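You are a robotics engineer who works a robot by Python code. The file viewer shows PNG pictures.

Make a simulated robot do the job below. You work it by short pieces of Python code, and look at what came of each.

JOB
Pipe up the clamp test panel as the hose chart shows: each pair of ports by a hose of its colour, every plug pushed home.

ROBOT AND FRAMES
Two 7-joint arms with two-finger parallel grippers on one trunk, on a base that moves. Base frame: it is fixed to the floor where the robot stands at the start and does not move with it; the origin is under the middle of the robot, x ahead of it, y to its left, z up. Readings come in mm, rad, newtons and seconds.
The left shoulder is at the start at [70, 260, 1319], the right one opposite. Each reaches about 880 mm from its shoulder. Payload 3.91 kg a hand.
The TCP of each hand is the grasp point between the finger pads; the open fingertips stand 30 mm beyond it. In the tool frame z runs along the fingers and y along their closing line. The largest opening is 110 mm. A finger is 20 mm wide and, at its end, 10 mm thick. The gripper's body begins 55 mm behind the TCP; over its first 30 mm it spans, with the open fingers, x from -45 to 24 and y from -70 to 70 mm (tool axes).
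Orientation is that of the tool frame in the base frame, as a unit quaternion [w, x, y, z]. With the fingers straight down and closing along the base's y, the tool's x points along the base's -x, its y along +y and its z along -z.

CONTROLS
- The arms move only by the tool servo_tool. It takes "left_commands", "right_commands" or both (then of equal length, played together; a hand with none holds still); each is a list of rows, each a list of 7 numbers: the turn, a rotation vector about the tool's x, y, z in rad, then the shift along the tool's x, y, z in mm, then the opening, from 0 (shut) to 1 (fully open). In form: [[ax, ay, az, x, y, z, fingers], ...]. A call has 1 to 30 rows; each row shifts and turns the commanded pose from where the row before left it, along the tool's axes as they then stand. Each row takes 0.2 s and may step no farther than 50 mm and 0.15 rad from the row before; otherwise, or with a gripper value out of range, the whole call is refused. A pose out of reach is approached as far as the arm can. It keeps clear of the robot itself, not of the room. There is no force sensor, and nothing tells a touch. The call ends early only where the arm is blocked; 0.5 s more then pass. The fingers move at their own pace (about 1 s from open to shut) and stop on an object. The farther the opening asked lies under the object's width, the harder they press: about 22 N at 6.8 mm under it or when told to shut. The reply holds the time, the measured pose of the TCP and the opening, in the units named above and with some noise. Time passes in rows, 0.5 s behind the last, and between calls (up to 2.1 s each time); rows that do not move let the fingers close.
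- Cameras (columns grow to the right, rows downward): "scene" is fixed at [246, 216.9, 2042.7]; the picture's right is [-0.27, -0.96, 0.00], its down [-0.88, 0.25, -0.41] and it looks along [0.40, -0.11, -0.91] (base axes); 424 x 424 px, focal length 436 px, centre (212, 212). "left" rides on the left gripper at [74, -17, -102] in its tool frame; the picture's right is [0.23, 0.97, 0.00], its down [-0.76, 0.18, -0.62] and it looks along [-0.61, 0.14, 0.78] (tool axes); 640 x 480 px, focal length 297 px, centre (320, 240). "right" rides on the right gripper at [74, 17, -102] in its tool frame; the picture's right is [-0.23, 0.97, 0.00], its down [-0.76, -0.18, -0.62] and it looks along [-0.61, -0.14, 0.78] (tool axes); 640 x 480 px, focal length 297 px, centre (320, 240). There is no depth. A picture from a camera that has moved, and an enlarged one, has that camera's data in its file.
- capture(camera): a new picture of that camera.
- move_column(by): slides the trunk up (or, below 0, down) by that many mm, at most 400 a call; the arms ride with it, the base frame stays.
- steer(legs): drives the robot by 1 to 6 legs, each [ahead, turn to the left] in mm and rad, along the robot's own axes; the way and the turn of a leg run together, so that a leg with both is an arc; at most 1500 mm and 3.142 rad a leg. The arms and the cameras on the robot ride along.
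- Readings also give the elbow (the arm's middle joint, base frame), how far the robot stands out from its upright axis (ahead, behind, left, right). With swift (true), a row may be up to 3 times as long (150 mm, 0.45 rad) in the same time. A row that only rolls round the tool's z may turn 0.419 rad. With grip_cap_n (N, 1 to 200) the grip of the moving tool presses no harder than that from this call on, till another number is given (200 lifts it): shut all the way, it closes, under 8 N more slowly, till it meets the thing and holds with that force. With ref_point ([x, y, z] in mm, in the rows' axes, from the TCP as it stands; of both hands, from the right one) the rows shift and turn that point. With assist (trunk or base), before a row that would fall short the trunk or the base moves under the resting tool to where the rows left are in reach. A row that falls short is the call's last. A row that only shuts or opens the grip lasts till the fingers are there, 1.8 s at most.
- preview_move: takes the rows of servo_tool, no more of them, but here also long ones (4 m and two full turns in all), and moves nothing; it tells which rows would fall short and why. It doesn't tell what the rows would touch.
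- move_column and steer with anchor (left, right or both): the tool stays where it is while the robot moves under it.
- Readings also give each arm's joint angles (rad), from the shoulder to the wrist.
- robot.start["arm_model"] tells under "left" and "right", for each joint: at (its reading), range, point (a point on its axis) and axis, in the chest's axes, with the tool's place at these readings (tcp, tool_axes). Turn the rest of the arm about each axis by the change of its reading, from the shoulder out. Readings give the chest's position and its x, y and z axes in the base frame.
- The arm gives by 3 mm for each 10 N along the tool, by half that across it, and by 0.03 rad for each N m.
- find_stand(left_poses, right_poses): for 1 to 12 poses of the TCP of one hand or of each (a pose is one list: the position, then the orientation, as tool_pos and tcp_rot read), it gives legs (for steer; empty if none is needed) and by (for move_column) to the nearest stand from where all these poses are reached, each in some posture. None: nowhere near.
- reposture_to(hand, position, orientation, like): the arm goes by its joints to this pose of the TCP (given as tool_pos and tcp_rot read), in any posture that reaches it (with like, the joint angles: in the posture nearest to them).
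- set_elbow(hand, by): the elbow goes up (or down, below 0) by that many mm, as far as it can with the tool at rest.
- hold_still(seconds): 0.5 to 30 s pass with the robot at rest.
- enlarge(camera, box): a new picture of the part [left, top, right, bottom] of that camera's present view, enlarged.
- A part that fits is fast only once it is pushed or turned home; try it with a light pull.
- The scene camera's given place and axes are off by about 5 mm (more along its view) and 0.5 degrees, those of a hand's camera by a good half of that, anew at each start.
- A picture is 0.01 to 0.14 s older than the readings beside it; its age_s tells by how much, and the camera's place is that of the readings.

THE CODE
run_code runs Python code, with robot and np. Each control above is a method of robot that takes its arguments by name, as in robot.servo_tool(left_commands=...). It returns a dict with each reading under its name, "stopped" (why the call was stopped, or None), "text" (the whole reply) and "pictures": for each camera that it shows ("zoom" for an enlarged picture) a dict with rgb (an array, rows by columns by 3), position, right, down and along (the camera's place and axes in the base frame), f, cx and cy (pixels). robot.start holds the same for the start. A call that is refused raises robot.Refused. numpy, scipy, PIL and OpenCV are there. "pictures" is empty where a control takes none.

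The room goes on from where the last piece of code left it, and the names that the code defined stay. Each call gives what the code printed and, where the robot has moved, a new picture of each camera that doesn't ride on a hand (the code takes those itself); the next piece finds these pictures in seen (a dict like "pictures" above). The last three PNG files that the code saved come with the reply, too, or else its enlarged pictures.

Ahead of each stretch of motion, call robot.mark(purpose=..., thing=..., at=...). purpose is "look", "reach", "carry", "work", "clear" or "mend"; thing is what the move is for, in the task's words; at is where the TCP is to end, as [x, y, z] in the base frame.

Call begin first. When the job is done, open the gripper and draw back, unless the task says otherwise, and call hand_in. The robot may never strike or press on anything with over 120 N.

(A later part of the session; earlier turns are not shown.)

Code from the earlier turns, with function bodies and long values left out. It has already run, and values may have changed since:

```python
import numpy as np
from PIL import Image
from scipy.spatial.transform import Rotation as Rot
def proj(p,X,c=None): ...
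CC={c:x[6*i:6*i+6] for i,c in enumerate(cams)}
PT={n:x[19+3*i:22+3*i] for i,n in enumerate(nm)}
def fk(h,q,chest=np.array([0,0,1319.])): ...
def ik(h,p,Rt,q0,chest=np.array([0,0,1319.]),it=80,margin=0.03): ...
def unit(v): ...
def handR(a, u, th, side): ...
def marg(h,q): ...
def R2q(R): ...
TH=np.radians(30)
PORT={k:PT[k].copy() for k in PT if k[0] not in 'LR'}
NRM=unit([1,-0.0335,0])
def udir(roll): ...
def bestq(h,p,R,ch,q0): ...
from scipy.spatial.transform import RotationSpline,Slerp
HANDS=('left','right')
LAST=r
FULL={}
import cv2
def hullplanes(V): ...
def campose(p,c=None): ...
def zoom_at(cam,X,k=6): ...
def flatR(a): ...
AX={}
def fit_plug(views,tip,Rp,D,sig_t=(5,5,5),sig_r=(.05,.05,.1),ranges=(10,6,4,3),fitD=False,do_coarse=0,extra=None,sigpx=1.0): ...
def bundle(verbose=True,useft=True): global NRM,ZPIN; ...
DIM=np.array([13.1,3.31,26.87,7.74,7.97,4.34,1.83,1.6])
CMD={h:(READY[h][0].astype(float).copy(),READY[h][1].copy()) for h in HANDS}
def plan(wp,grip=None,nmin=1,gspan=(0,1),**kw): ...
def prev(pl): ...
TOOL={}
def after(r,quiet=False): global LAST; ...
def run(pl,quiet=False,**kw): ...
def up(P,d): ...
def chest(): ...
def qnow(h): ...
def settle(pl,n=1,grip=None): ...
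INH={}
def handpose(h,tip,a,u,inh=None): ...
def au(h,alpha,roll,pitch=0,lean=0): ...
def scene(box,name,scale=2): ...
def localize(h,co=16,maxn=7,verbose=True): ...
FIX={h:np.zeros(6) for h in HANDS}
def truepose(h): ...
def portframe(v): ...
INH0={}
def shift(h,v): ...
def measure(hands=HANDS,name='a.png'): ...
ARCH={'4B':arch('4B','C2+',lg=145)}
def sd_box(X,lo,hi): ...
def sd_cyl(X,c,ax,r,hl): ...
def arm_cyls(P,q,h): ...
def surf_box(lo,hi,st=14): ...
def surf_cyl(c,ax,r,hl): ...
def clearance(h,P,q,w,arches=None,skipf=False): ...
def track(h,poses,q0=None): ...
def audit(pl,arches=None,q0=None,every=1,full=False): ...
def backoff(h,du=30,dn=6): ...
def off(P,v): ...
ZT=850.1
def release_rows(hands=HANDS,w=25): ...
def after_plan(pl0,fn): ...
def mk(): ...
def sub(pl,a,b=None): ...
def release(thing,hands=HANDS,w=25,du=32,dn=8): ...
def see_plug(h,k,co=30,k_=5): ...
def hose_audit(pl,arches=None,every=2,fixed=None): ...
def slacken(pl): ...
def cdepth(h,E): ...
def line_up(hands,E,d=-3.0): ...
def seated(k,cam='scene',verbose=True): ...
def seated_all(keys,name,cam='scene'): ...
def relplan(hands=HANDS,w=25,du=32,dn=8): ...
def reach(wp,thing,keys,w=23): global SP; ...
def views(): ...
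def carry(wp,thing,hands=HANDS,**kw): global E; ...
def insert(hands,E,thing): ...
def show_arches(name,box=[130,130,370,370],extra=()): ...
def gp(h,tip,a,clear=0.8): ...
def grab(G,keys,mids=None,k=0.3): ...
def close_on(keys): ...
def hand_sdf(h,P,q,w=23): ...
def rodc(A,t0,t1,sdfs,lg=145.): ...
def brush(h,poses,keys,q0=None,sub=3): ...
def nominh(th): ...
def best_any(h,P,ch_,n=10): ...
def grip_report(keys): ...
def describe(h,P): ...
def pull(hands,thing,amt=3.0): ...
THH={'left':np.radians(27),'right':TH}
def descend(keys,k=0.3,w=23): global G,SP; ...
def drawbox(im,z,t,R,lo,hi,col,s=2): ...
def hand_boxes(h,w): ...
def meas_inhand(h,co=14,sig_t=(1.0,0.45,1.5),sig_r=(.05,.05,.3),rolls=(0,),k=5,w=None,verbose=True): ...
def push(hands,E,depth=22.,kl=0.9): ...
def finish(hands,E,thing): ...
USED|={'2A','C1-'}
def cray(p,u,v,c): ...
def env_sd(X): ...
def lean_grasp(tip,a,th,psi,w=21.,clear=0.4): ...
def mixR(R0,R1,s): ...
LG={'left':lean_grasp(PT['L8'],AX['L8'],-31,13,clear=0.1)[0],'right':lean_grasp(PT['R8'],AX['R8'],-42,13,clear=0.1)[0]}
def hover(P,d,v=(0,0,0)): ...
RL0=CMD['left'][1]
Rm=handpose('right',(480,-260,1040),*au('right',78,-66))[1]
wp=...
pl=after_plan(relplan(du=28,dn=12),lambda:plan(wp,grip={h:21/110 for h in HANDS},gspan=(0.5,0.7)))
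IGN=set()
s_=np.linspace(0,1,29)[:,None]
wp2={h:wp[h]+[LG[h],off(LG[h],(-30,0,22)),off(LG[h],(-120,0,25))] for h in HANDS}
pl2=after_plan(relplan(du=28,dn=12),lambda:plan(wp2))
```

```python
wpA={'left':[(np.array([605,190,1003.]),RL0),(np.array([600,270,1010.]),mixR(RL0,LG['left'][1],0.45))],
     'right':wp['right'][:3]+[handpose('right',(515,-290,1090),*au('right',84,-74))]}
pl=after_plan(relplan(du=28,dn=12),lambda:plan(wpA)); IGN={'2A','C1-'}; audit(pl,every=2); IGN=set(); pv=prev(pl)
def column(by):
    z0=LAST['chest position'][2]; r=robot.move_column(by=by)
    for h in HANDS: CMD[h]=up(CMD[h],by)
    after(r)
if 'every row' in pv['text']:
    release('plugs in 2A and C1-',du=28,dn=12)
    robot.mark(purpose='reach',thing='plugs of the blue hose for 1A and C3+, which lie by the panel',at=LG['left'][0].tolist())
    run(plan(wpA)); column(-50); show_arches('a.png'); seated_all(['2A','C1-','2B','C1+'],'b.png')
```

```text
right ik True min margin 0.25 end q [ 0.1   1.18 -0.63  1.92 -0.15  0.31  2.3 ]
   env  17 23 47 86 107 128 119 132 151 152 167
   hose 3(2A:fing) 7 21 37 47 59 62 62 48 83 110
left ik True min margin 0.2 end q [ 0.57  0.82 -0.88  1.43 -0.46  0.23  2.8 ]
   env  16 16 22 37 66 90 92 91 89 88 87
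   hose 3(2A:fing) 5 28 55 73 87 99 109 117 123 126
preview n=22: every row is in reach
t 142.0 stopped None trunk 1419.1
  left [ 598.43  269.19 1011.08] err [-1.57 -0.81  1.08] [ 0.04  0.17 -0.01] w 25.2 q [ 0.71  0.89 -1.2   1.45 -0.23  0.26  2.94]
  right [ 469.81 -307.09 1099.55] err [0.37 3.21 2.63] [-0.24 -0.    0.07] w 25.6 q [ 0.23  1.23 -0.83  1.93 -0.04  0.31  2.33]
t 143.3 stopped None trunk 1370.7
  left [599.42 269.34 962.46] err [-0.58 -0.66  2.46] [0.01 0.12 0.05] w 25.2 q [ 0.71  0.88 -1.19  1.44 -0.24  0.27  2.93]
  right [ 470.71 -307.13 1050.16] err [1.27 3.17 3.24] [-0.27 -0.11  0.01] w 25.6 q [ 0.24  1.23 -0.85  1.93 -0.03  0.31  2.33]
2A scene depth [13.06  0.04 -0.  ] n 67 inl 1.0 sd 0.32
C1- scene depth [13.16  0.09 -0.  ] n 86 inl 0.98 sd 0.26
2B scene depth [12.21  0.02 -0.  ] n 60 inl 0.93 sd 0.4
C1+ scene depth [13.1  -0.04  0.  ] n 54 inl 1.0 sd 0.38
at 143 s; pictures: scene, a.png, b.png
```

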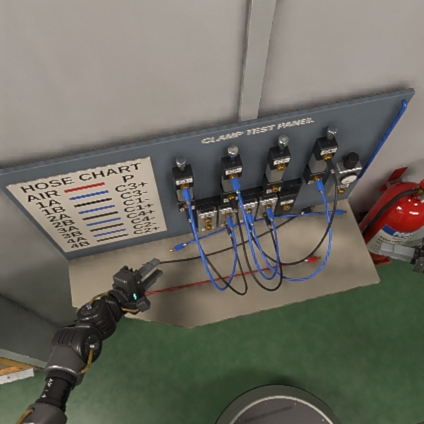

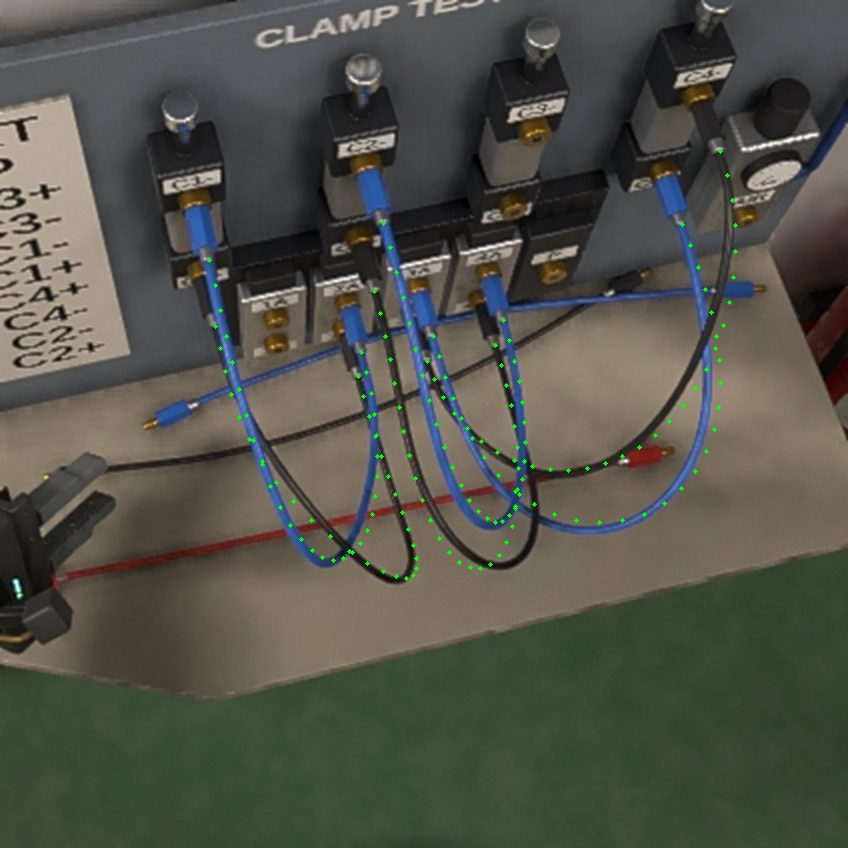

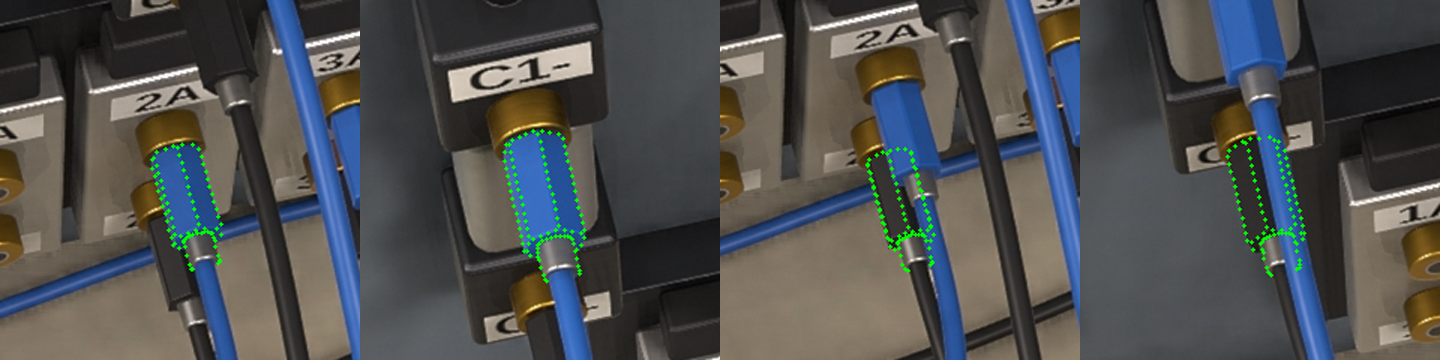

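```python
after(LAST,True); Image.fromarray(np.hstack([FULL[h]['rgb'] for h in HANDS]).astype(np.uint8)).save('b.png')
localize('left',co=24); localize('right',co=24)
ims=[seated(k,'left')[1] for k in('2B','2A')]; ims=[i for i in ims if i is not None]
if ims: Image.fromarray(np.hstack(ims)).save('a.png')
for k in('4B','4A','3B','C4+'): seated(k,'right')
```

```text
left fix [0. 0. 0.] [0. 0. 0.] [] res None
right fix [ 0.2  -0.2   0.68] [ 0.   -0.04 -0.01] ['AIR'] res 0.3
4B right depth [13.37 -0.07 -0.16] n 124 inl 0.94 sd 0.32
4A right depth [13.36 -0.04 -0.14] n 142 inl 0.92 sd 0.34
3B right depth [13.82 -0.08 -0.21] n 123 inl 0.88 sd 0.35
C4+ right depth [13.03 -0.01 -0.13] n 140 inl 0.96 sd 0.43
at 143 s; pictures: b.png
```

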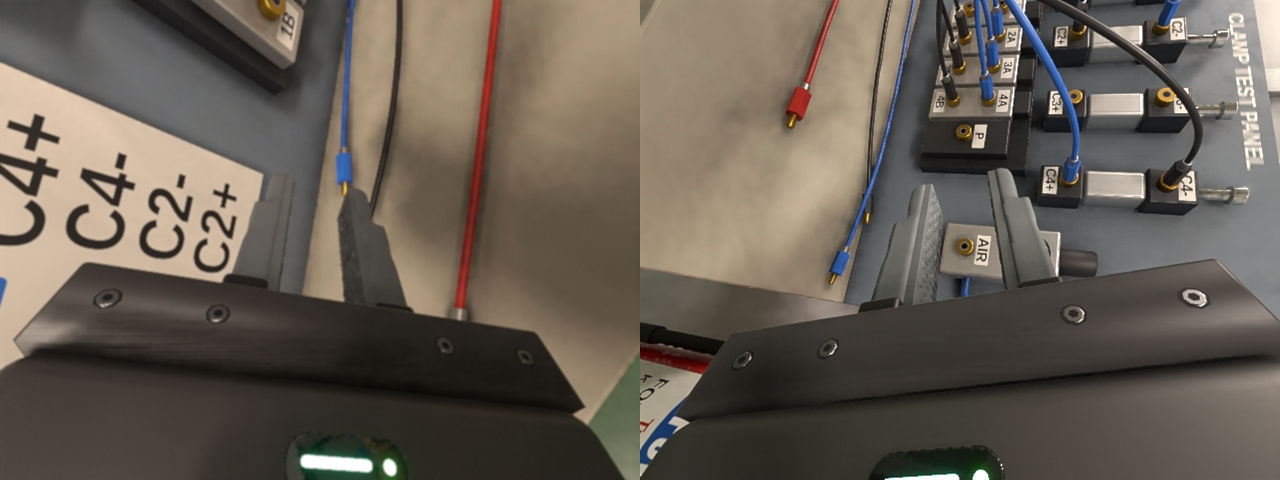

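```python
FULL['scene']=robot.capture(camera='scene')['pictures']['scene']
def crop(z,X,c,half=60,s=5):
    u=proj(z,X,c).round().astype(int); im=np.asarray(z['rgb']).astype(np.uint8); im=np.pad(im,((half,half),(half,half),(0,0))); im=im[u[1]:u[1]+2*half,u[0]:u[0]+2*half]
    return cv2.resize((255*(im/255.)**0.7).astype(np.uint8),None,fx=s,fy=s,interpolation=cv2.INTER_CUBIC)
ims=[crop(zoom_at('scene',PORT[k]-10*NRM,6),PORT[k]-12*NRM,CC['scene'],55,4) for k in('2B','4B','C1+')]
Image.fromarray(np.hstack(ims)).save('a.png')
z=zoom_at('right',(PORT['2B']+PORT['4B'])/2-10*NRM,6); im=np.asarray(z['rgb']).astype(np.uint8); Image.fromarray(cv2.resize((255*(im/255.)**0.7).astype(np.uint8),None,fx=2,fy=2,interpolation=cv2.INTER_CUBIC)).save('b.png')
for k in('2B','2A','3B','3A','4B'): seated(k,'right')
def seated2(k):
    X=PORT[k]; zs=zoom_at('scene',X-8*NRM,6); zr=zoom_at('right',X-8*NRM,6); V=[]
    oc=[hullplanes(surf_cyl(X+7.4*NRM,NRM,9.3,7.))]+[hullplanes(surf_cyl(PORT[j]-12*NRM,NRM,9.,24.)) for j in USED if j!=k and np.linalg.norm(PORT[j]-X)<110]
    o,R=campose(zs,CC['scene']); V.append((zs,o,R,oc))
    o,R=campose(zr,CC['right']); x=FIX['right']; Rw=Rot.from_rotvec(x[3:]).as_matrix(); tc=TOOL['right'][0]; V.append((zr,tc+Rw@(o-tc)+x[:3],Rw@R,oc)); best=None
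    for ro in(0,.35,.7):
        res=fit_plug(V,X+12.8*NRM,flatR(NRM)@Rot.from_rotvec([0,0,ro]).as_matrix(),DIM,sig_t=(.5,.5,3),sig_r=(.03,.03,.3),ranges=(5,4,3,2),sigpx=0.8)
        if best is None or res[3]['inl']*res[3]['n']>best[3]['inl']*best[3]['n']: best=res
    print(k,portframe(best[0]-X),np.degrees(portframe(best[1][:,2])[1:]),best[3]['n'],round(best[3]['inl'],2),best[3]['sd'][:3])
for k in('2B','2A','3B','3A','4B','4A'): seated2(k)
```

```text
2B right depth [11.88 -0.02 -0.06] n 93 inl 0.92 sd 0.34
2A right depth [13.71 -0.03 -0.2 ] n 138 inl 0.94 sd 0.32
3B right depth [13.82 -0.07 -0.21] n 124 inl 0.87 sd 0.35
3A right depth [13.47 -0.03 -0.14] n 149 inl 0.95 sd 0.27
4B right depth [13.31 -0.06 -0.16] n 121 inl 0.95 sd 0.32
2B [12.77 -0.19  0.25] [0.99 2.11] 142 0.95 [0.25 0.31 0.2 ]
2A [13.84  0.13 -0.45] [0.14 0.07] 193 0.89 [0.23 0.25 0.16]
3B [13.96 -0.24 -0.53] [-0.4  -0.14] 152 0.97 [0.33 0.29 0.22]
3A [13.72 -0.06 -0.32] [-0.61  0.12] 195 0.97 [0.28 0.21 0.18]
4B [13.64 -0.46 -0.26] [-0.65  0.49] 174 0.97 [0.18 0.25 0.19]
4A [13.75 -0.13 -0.28] [-1.05  0.48] 182 0.97 [0.22 0.18 0.17]
at 143 s; pictures: a.png, b.png
```

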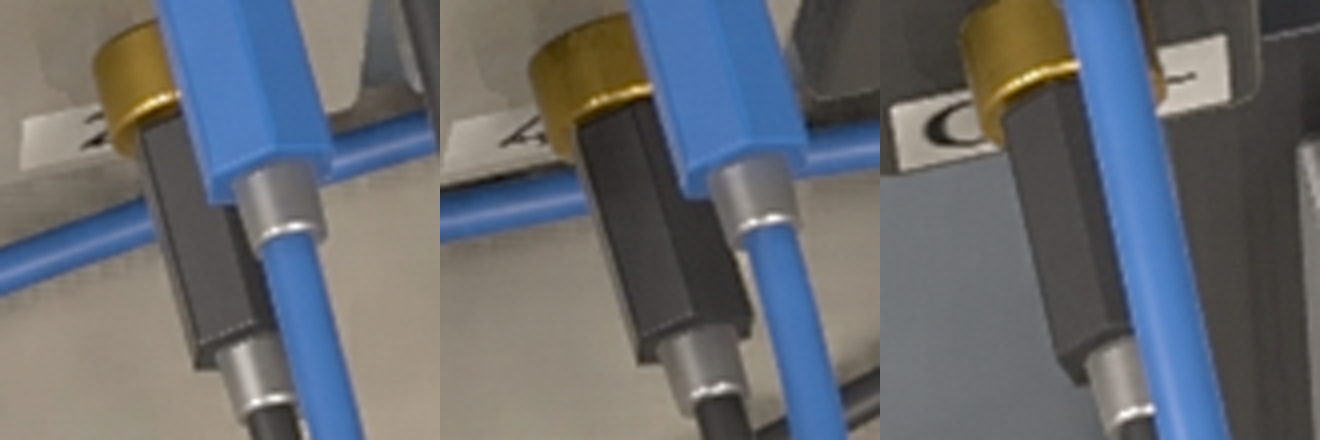

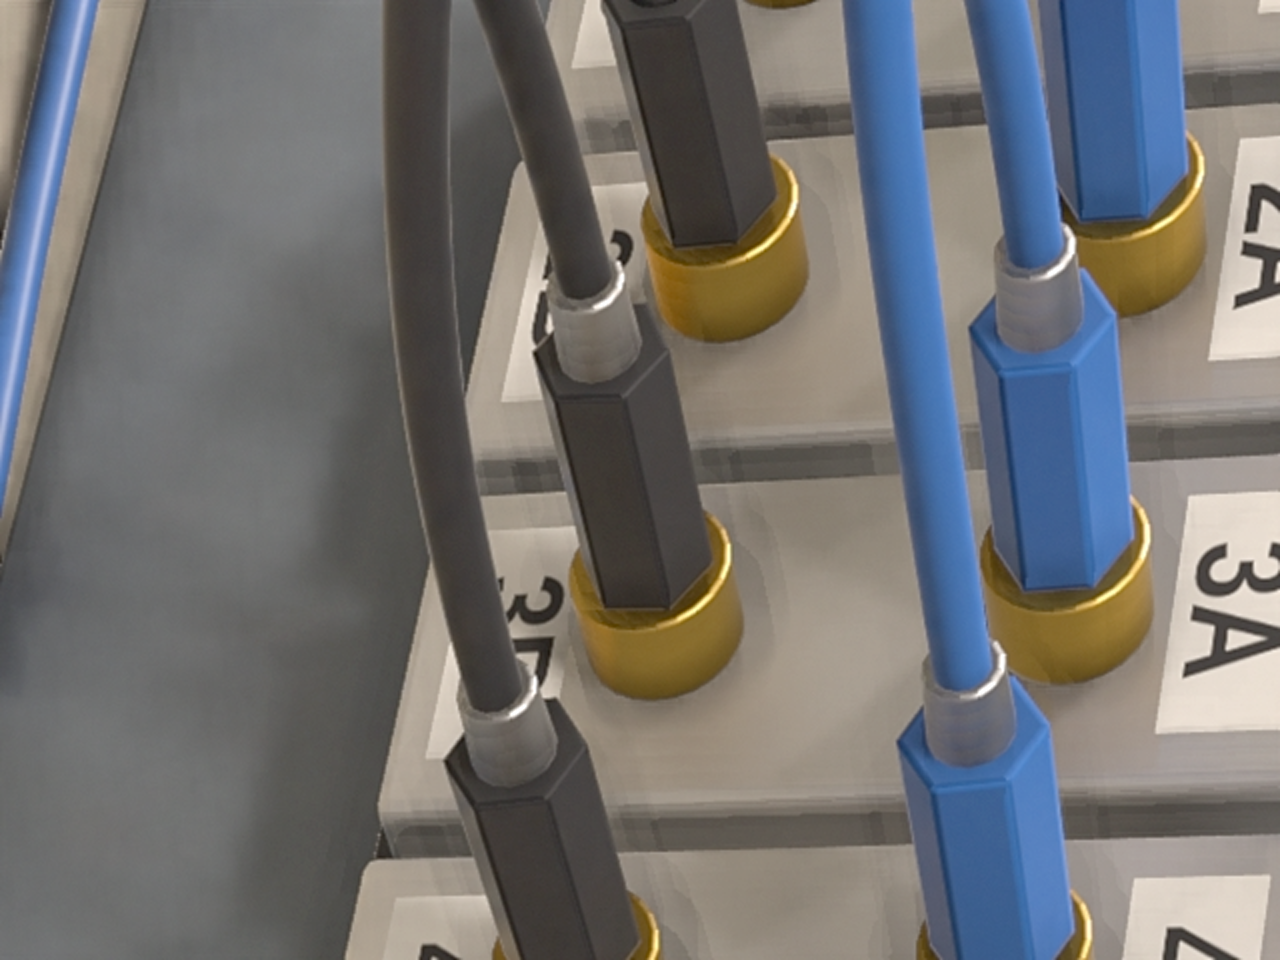

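```python
INH0['left']=nominh(TH); INH['left']=INH0['left']; THH['left']=TH
PG=handpose('left',PORT['2B']+12.3*NRM,NRM,udir(88))
wpB={'left':[(np.array([603,190,960.]),mixR(CMD['left'][1],PG[1],0.9)),off(PG,(-16,70,1)),off(PG,(-8,22,0))]}
pl=settle(plan(wpB,vmax=30.),1); IGN={'2B'}; audit(pl); audit({'left':([PG],[25/110])}); IGN=set(); pv=prev(pl)
if 'every row' in pv['text']:
    robot.mark(purpose='mend',thing='plug in 2B, to press it home again',at=PG[0].tolist()); run(pl)
    localize('left',co=24); z=zoom_at('left',PORT['2B']-12*NRM,4); d,im=seated('2B','left'); Image.fromarray(np.hstack([im,FULL['left']['rgb'].astype(np.uint8)])).save('a.png'); seated('3B','left')
```

```text
left ik True min margin 0.15 end q [ 0.68  0.43 -1.1   1.06 -0.13  0.59  2.26]
   env  75 72 68 65 62 60 55 31 19 17 19 19
   hose 134 136 138 134 125 111 88 67 42 23 13 13
left ik True min margin 0.62 end q [ 0.74  0.39 -1.25  1.01  0.02  0.58  2.38]
   env  10(fing2)
   hose 3(2B:fing)
preview n=12: every row is in reach
t 146.0 stopped None trunk 1368.3
  left [637.58  91.07 962.14] err [-0.25  0.45  1.22] [-0.24 -0.12 -0.02] w 25.2 q [ 0.73  0.46 -1.27  1.08  0.06  0.58  2.41]
  right [ 470.99 -307.21 1049.83] err [1.55 3.09 2.91] [-0.26 -0.1   0.01] w 25.6 q [ 0.24  1.23 -0.85  1.93 -0.03  0.3   2.34]
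left fix [0.33 0.32 0.17] [-0.01  0.    0.  ] ['1B', '1A'] res 0.3
2B left depth [12.92  0.08 -0.18] n 113 inl 0.95 sd 0.3
3B left depth [13.52 -0.04  0.09] n 175 inl 0.92 sd 0.22
at 146 s; pictures: scene, a.png
```

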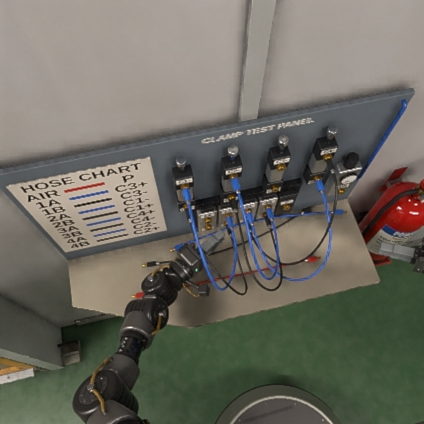

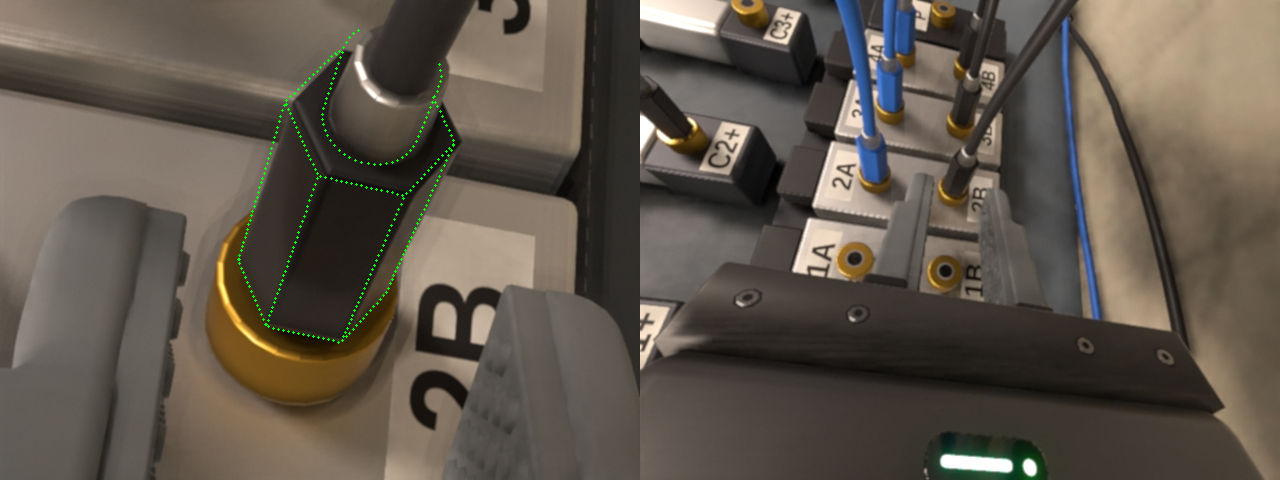

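```python
e_=truepose('left')[0]-CMD['left'][0]; T=off(PG,-0.7*e_+np.array([0,0,-0.3]))
pl=settle(plan({'left':[off(T,(-2,10,0)),T]},nmin=3),1); pl=settle(pl,1,grip={'left':0.}); run(pl)
TG={'left':'2B'}; meas_inhand('left',sig_t=(1,1,1.5),rolls=(0,.2,-.2)); INH0['left']=INH['left']; E=measure(('left',)); localize('right',verbose=False); seated2('2B')
D=22.5-cdepth('left',E); print('push by',D)
run(settle({'left':([shift('left',[D*a,0,0]) for a in(.3,.6,.85,1.)],np.zeros(4))},2),quiet=True); E=measure(('left',)); localize('right',verbose=False); seated2('2B'); seated('2B','right')
```

```text
t 147.5 stopped None trunk 1368.3
  left [644.01  68.37 960.81] err [-1.76  0.29  1.16] [-0.2  -0.08 -0.08] w 14.3 q [ 0.74  0.4  -1.27  1.03  0.04  0.57  2.4 ]
  right [ 470.89 -307.12 1049.81] err [1.45 3.18 2.9 ] [-0.26 -0.09  0.01] w 25.6 q [ 0.24  1.23 -0.85  1.93 -0.03  0.3   2.34]
left in hand: moved(side,u,axial) [0.16 0.57 0.94] tilt 30.0 yaw 0.1 inl 0.91
left in hand: moved(side,u,axial) [ 0.01 -0.02  0.08] tilt 30.0 yaw 0.1 inl 0.9
left 2B tip rel port (in,left,up) [12.38  0.3  -0.07] axis deg [-0.04 -0.15] give [-1.77  0.24  1.16]
2B [13.93 -0.09 -0.43] [-0.46  0.55] 149 0.86 [0.35 0.29 0.25]
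push by 8.350309076185425
left in hand: moved(side,u,axial) [-0.02  0.09  0.23] tilt 29.6 yaw 0.0 inl 0.91
left 2B tip rel port (in,left,up) [12.88  0.19  0.1 ] axis deg [-0.56 -0.11] give [-8.59  0.89  1.34]
2B [14.1  -0.03 -0.43] [-0.96  0.59] 145 0.86 [0.36 0.3  0.25]
2B right depth [13.44 -0.04 -0.12] n 116 inl 0.93 sd 0.25
at 149 s; pictures: scene, a.png
```

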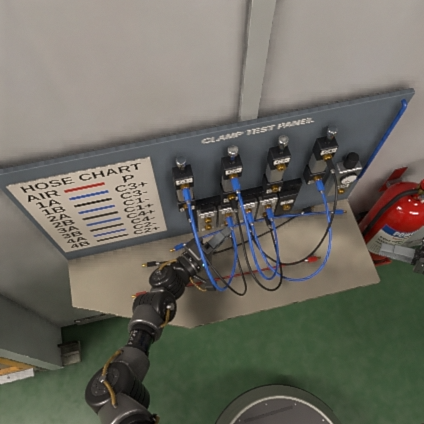

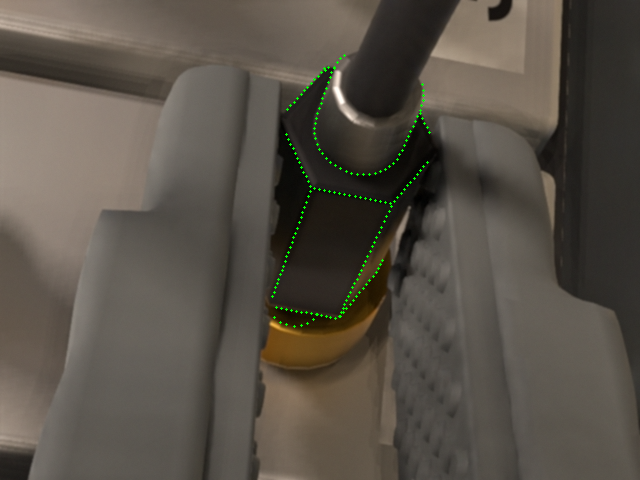

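```python
import inspect
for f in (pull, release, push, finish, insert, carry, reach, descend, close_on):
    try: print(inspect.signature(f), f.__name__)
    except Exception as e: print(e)
r=pull(('left',),'the plug in 2B')
print(r)
localize('right'); print(seated2('2B'))
```

```text
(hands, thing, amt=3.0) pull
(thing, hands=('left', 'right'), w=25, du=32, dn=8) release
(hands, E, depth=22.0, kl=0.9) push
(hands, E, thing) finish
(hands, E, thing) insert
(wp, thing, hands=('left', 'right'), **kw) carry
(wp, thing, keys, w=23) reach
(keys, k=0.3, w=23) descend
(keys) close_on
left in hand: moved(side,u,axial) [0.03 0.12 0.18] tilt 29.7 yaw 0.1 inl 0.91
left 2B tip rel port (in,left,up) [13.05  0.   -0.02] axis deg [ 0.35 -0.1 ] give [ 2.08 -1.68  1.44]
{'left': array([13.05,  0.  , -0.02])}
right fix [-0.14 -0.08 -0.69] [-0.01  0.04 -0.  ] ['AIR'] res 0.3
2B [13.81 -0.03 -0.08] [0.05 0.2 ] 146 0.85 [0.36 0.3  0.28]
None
at 150 s; pictures: scene, a.png
```

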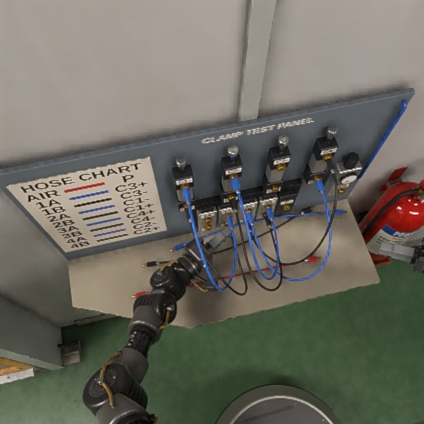

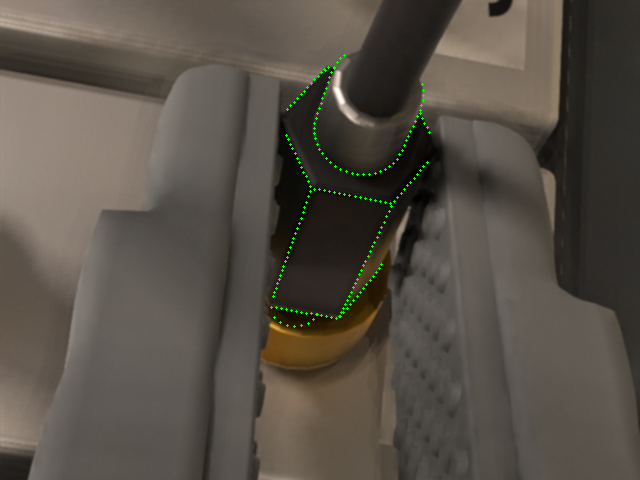

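```python
r=release('plug in 2B',hands=('left',))
print(CMD['left'])
localize('right'); seated2('2B'); seated2('2A')
scene([60,120,380,340],'s.png')
```

```text
(array([637.36, 100.54, 961.15]), array([[-0.88,  0.  ,  0.47],
       [-0.47,  0.03, -0.88],
       [-0.02, -1.  , -0.03]]))
right fix [-0.25  1.32  0.27] [ 0.02 -0.01  0.07] ['AIR'] res 0.6
2B [13.75 -0.21 -0.44] [0.32 0.74] 172 0.9 [0.32 0.28 0.21]
2A [13.76  0.14 -0.47] [0.16 0.07] 189 0.91 [0.23 0.25 0.16]
at 151 s; pictures: scene, s.png
```

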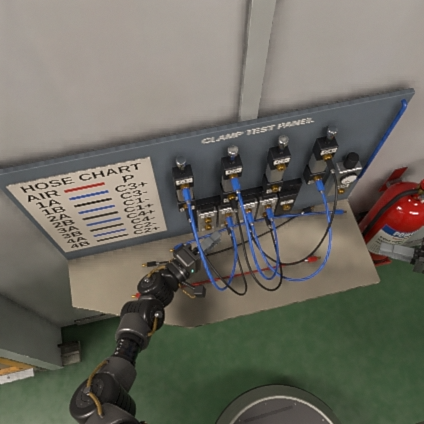

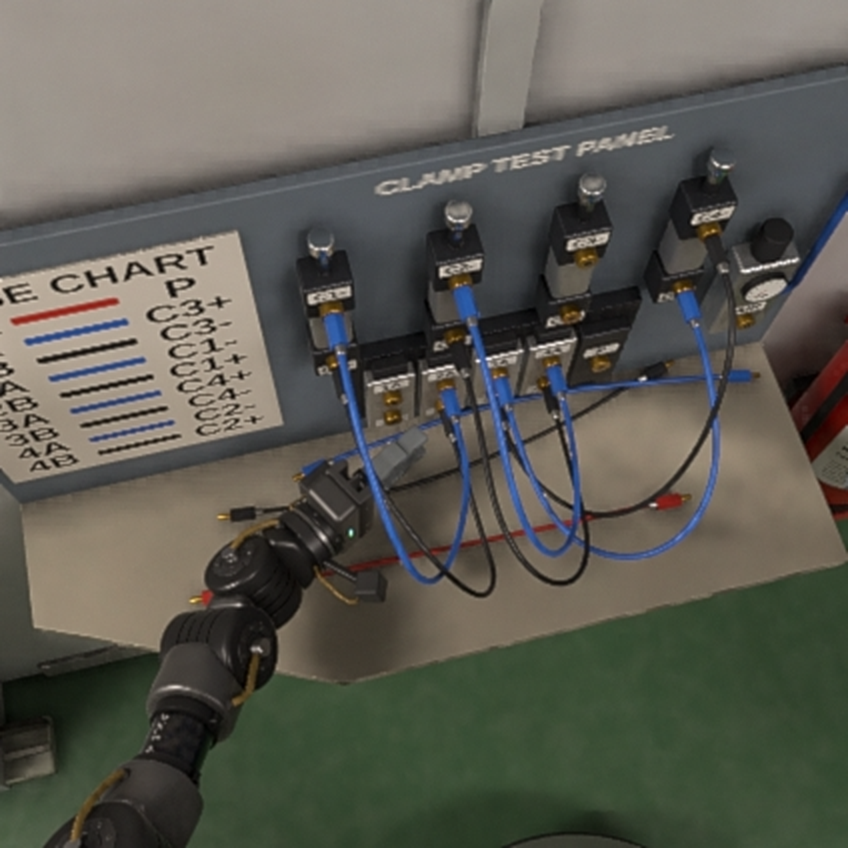

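```python
scene([250,180,370,290],'a.png'); scene([120,200,260,320],'b.png')
Image.fromarray(np.hstack([FULL[h]['rgb'] for h in HANDS]).astype(np.uint8)).save('c.png')
```

```text
at 151 s; pictures: a.png, b.png, c.png
```

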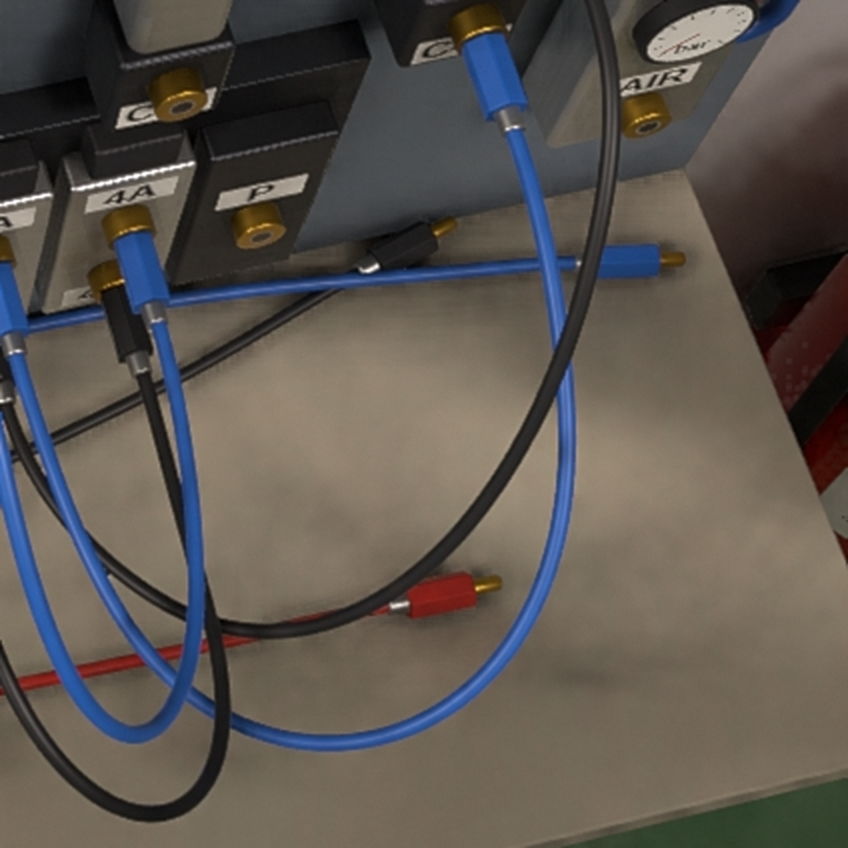

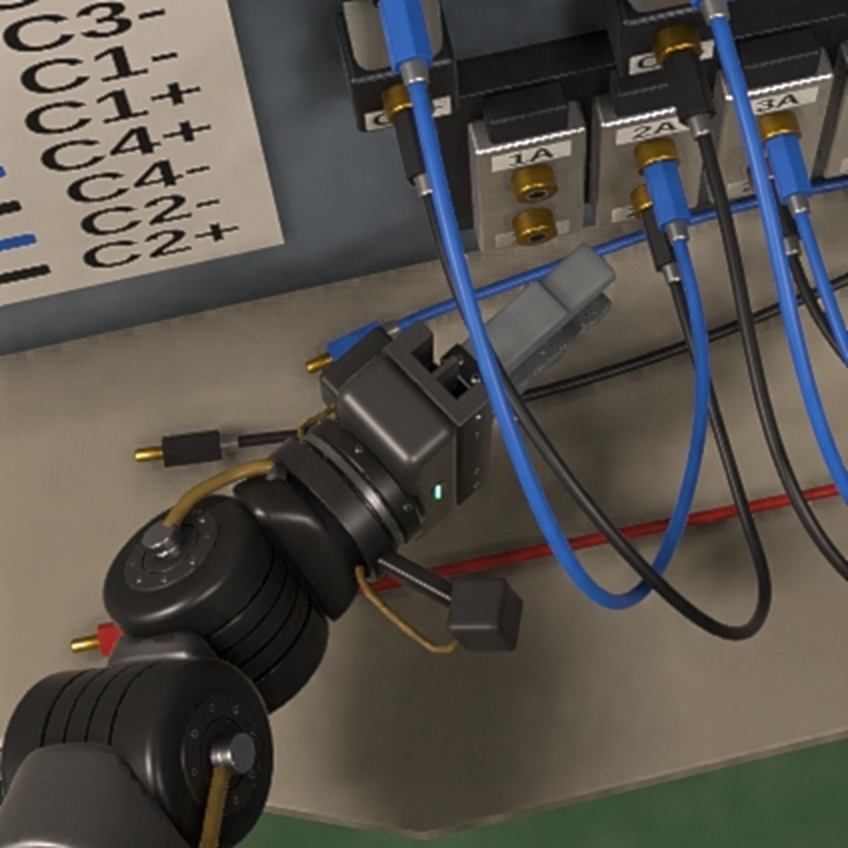

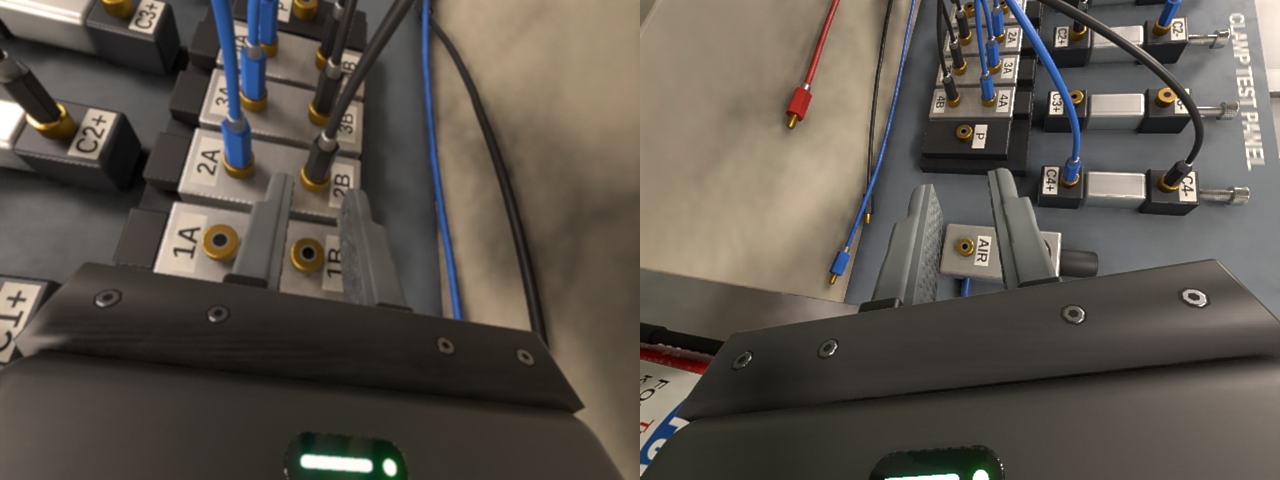

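```python
np.set_printoptions(precision=2,suppress=True,linewidth=200)
LG={'left':lean_grasp(PT['L8'],AX['L8'],-31,13,clear=0.1)[0],'right':lean_grasp(PT['R8'],AX['R8'],-42,13,clear=0.1)[0]}
for h in HANDS: print(h,LG[h][0],'\n',LG[h][1], lean_grasp(PT['L8' if h=='left' else 'R8'],AX['L8' if h=='left' else 'R8'],-31 if h=='left' else -42,13,clear=0.1)[1]); print(best_any(h,LG[h],chest()))
HL=hover(LG['left'],40,(-12,0,0)); HR=hover(LG['right'],40,(-8,0,0))
cl=CMD['left']; cr=CMD['right']
wp={'left':[(cl[0]+[-12,70,-3],cl[1]),(np.array([625,215,945.]),mixR(cl[1],HL[1],0.5)),HL],
    'right':[(np.array([540,-375,985.]),mixR(cr[1],HR[1],0.55)),HR]}
pl=settle(plan(wp,grip={h:21/110 for h in wp},gspan=(0.4,0.7)),1); audit(pl); pv=prev(pl)
pl2=after_plan(pl,lambda:plan({h:[hover(LG[h],15),LG[h]] for h in HANDS},nmin=4)); audit(pl2); pv=prev(pl2)
```

```text
left [676.74 196.04 884.66] 
 [[ 0.05 -0.96  0.29]
 [-0.86 -0.19 -0.47]
 [ 0.5  -0.22 -0.84]] 2.342404590751824
[(np.float64(0.46), array([ 0.72,  0.06,  0.27,  0.71, -0.94, -1.04,  2.36]), array([ 342.,  290., 1105.]))]
right [ 660.28 -321.14  882.83] 
 [[ 0.    0.95  0.3 ]
 [ 0.76 -0.2   0.62]
 [ 0.65  0.22 -0.72]] 2.342404590751824
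[(np.float64(0.45), array([ 0.79,  0.16,  0.93,  0.49, -0.82, -1.31,  1.71]), array([ 346., -345., 1121.])), (np.float64(0.42), array([ 0.97,  0.02,  1.16,  0.55,  0.75, -1.36,  0.19]), array([ 389., -297., 1165.]))]
left ik True min margin 0.02 end q [ 0.72  0.23 -0.07  0.9  -1.27 -0.8   2.92]
   env  19 37 55 57 58 60 61 60 59 55 52 47 43 38 35 33 33
   hose 42 77 106 116 108 98 88 78 68 59 54 51 49 49 48 48 48
right ik True min margin 0.04 end q [ 0.93  0.52 -0.6   0.45 -1.25  0.03  2.78]
   env  156 155 148 140 131 122 114 105 96 86 75 64 52 41 33 28 28
   hose 119 131 143 154 165 175 185 194 192 184 177 172 167 163 161 160 160
preview n=17: every row is in reach
right ik False min margin 0.0 end q [ 1.07  0.37 -1.31  0.16 -0.99  0.62  3.  ]
   env  156 155 148 140 131 122 114 105 96 86 75 64 52 41 33 28 28 24 14(fing) 4(fing) 0(fing)
   hose 119 131 143 154 165 175 185 194 192 184 177 172 167 163 161 160 160 159 157 155 154
left ik True min margin 0.02 end q [ 0.76  0.14  0.04  0.66 -1.02 -0.85  2.56]
   env  19 37 55 57 58 60 61 60 59 55 52 47 43 38 35 33 33 26 16 5(fing) 0(fing)
   hose 42 77 106 116 108 98 88 78 68 59 54 51 49 49 48 48 48 50 55 63 67
preview n=21: every row is in reach
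at 151 s; pictures: scene
```

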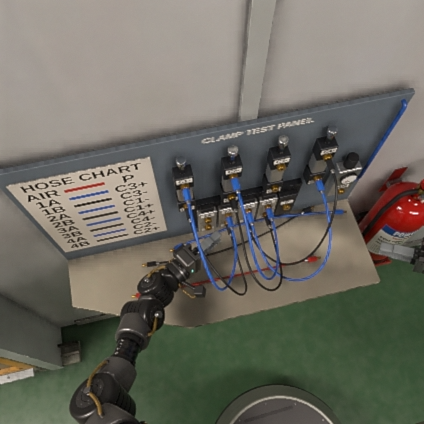

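```python
G=dict(LG); KEYS={'left':'L8','right':'R8'}
reach(wp,'blue hose for 1A to C3+',KEYS,w=21)
views()
```

```text
preview n=17: every row is in reach
t 155.9 stopped None trunk 1369.1
  left [654.39 213.89 920.37] err [ 1.25 -0.85  2.3 ] [-0.12 -0.18 -0.17] w 21.4 q [ 0.76  0.28 -0.25  0.88 -1.23 -0.67  3.  ]
  right [ 638.45 -341.79  918.81] err [-1.84  4.2   7.02] [-2.16 -0.76 -3.05] w 21.3 q [ 0.86  0.6  -0.69  0.73 -1.14  0.04  3.03]
L8 seen [681.79 207.4  857.38] d [ 1.13 -1.78  0.57] yaw -0.1 n 213 inl 0.97
R8 seen [ 664.   -328.17  856.79] d [-0.85  0.42  0.5 ] yaw -0.5 n 224 inl 0.86
at 156 s; pictures: scene, a.png, b.png, c.png
```

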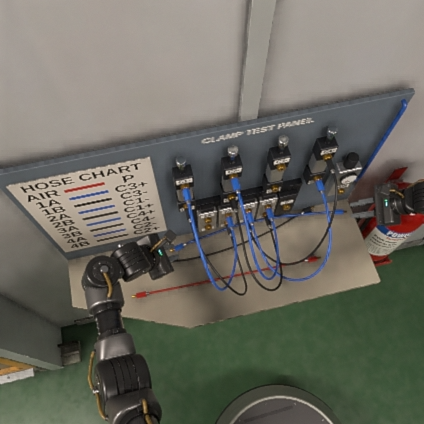

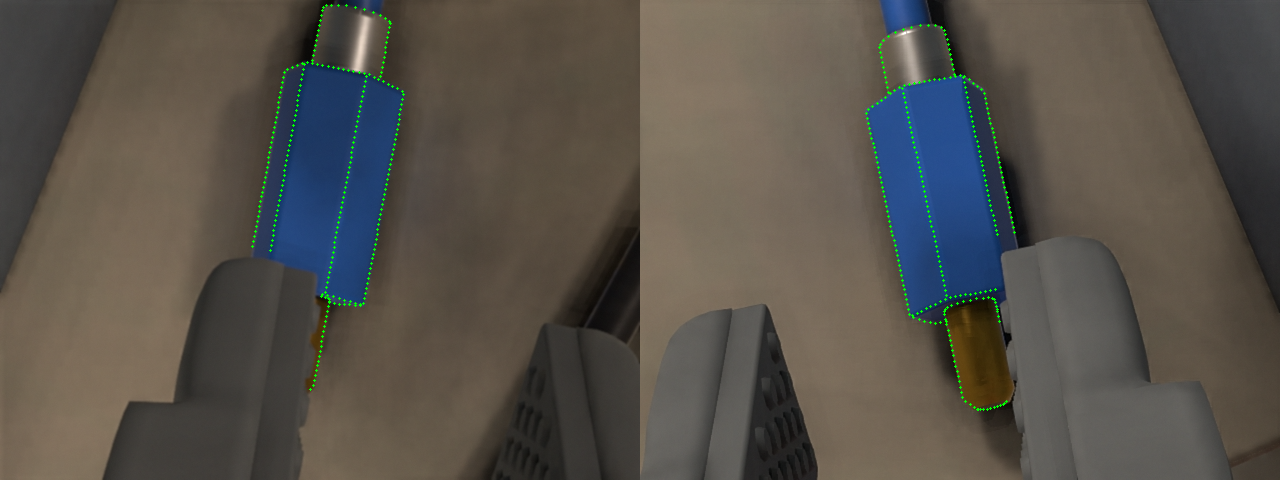

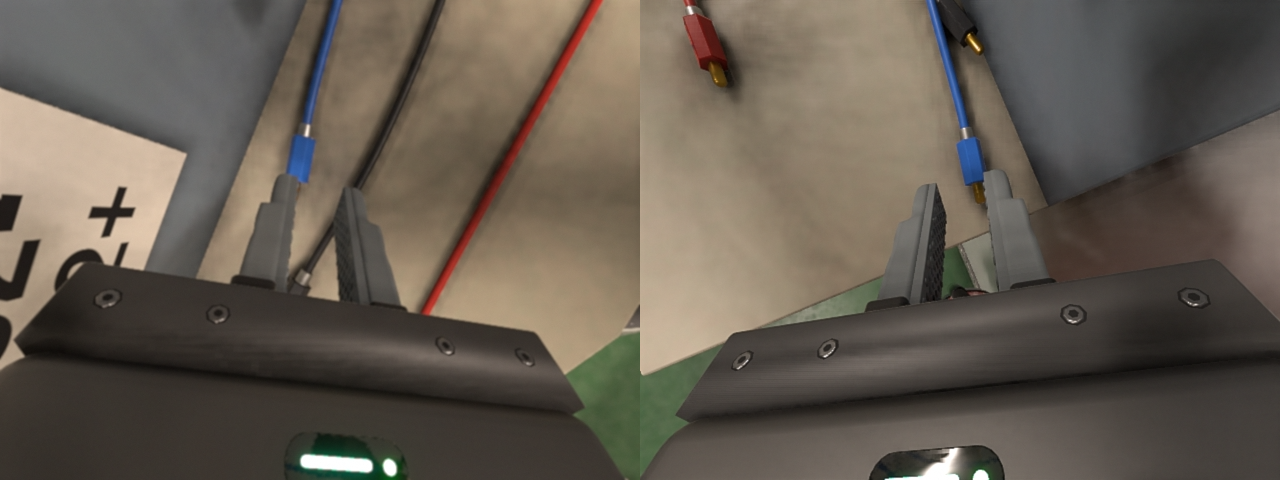

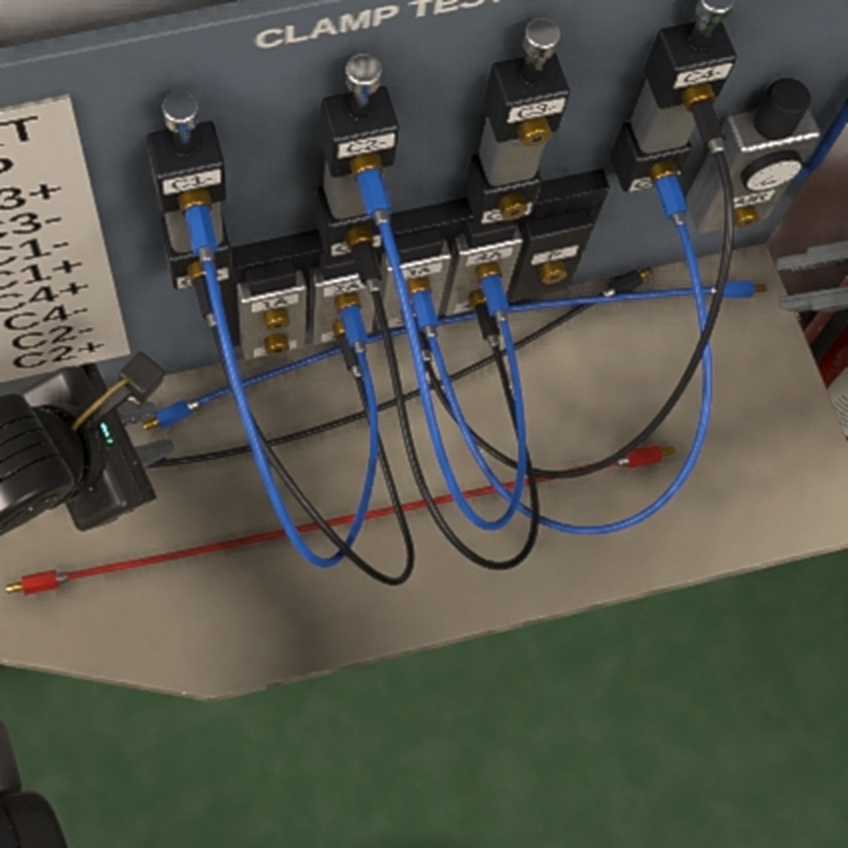

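```python
print(LAST['text'])
def swivel(h,P,q0,n=12,st=0.12,sg=1):
    q=np.array(q0); 
    for i in range(n):
        x,R,Jp,A=fk(h,q,chest()); J=np.vstack([np.cross(A,x-Jp).T/300,A.T]); nv=np.linalg.svd(J)[2][-1]; nv=nv*np.sign(nv[2])*sg
        q,ok=ik(h,P[0],P[1],q+st*nv/abs(nv[2]),chest(),it=60,margin=0.0); x,R,Jp,A=fk(h,q,chest()); print(h,q,ok,'elbow',Jp[3].round(),'mg',round(marg(h,q),2))
    return q
for h in HANDS: swivel(h,CMD[h],qnow(h))
```

```text
time: 155.9
left_tool_pos: [653.2, 215.0, 919.8]
left_tcp_rot: [0.084, 0.72, -0.631, 0.276]
left_gripper_width: 21.4
left_joint angles: [0.757, 0.283, -0.246, 0.881, -1.232, -0.665, 3.002]
left_elbow: [343.5, 359.1, 1123.1]
right_tool_pos: [639.9, -343.6, 921.1]
right_tcp_rot: [-0.117, 0.711, 0.605, 0.339]
right_gripper_width: 21.3
right_joint angles: [0.857, 0.6, -0.686, 0.733, -1.141, 0.035, 3.026]
right_elbow: [330.0, -458.1, 1172.9]
left joints allow a turn about the tool's z of: [6.283, -1.92]
right joints allow a turn about the tool's z of: [0.524, -6.283]
trunk travel left (down, up): [-879.0, 61.0]
robot x, y, heading: [-3.9, 4.2, 0.006]
stands out: [692.0, 284.0, 431.0, 560.0]
chest position: [-5.4, 3.7, 1369.1]
chest axes: [[1.0, 0.0001, 0.0048], [-0.0001, 1.0, -0.0027], [-0.0048, 0.0027, 1.0]]
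left [ 0.73  0.25 -0.12  0.9  -1.26 -0.76  2.95] True elbow [ 337.  350. 1115.] mg 0.06
left [ 0.71  0.21 -0.    0.89 -1.27 -0.85  2.87] True elbow [ 335.  338. 1109.] mg 0.13
left [ 0.7   0.16  0.12  0.89 -1.27 -0.95  2.8 ] True elbow [ 333.  326. 1104.] mg 0.19
left [ 0.69  0.12  0.24  0.89 -1.27 -1.05  2.71] True elbow [ 332.  312. 1099.] mg 0.2
left [ 0.68  0.07  0.35  0.9  -1.25 -1.15  2.62] True elbow [ 330.  297. 1095.] mg 0.22
left [ 0.68  0.02  0.47  0.92 -1.21 -1.25  2.51] True elbow [ 328.  281. 1092.] mg 0.26
left [ 0.67 -0.04  0.57  0.96 -1.14 -1.34  2.38] True elbow [ 326.  262. 1089.] mg 0.33
left [ 0.67 -0.1   0.67  1.01 -1.01 -1.43  2.2 ] True elbow [ 323.  240. 1087.] mg 0.3
left [ 0.66 -0.18  0.73  1.1  -0.75 -1.51  1.9 ] True elbow [ 318.  211. 1086.] mg 0.22
left [ 0.78 -0.29  0.67  1.06  0.88 -1.48  0.43] True elbow [ 346.  169. 1126.] mg 0.11
left [ 0.91 -0.3   0.87  0.95  1.16 -1.32  0.06] True elbow [ 373.  170. 1160.] mg 0.1
left [ 0.97 -0.31  1.    0.92  1.22 -1.22 -0.07] True elbow [ 384.  171. 1175.] mg 0.1
right [ 0.93  0.53 -0.66  0.47 -1.23  0.08  2.81] True elbow [ 354. -436. 1189.] mg 0.19
right [ 0.93  0.51 -0.54  0.4  -1.26 -0.02  2.72] True elbow [ 358. -430. 1189.] mg 0.2
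right [ 0.94  0.49 -0.42  0.33 -1.29 -0.12  2.64] True elbow [ 360. -426. 1190.] mg 0.18
right [ 0.93  0.47 -0.3   0.29 -1.3  -0.22  2.56] True elbow [ 362. -424. 1190.] mg 0.17
right [ 0.93  0.46 -0.17  0.26 -1.3  -0.33  2.5 ] True elbow [ 361. -423. 1188.] mg 0.17
right [ 0.91  0.45 -0.05  0.26 -1.3  -0.43  2.46] True elbow [ 358. -423. 1184.] mg 0.17
right [ 0.89  0.44  0.07  0.27 -1.3  -0.54  2.42] True elbow [ 355. -422. 1178.] mg 0.17
right [ 0.87  0.42  0.19  0.29 -1.3  -0.64  2.38] True elbow [ 352. -421. 1172.] mg 0.17
right [ 0.85  0.4   0.3   0.31 -1.29 -0.75  2.34] True elbow [ 348. -417. 1164.] mg 0.17
right [ 0.83  0.38  0.42  0.34 -1.28 -0.86  2.3 ] True elbow [ 345. -413. 1157.] mg 0.18
right [ 0.81  0.35  0.54  0.37 -1.27 -0.96  2.26] True elbow [ 342. -406. 1149.] mg 0.19
right [ 0.8   0.32  0.66  0.41 -1.26 -1.07  2.21] True elbow [ 340. -398. 1141.] mg 0.21
at 156 s; pictures: none, as the robot has not moved
```

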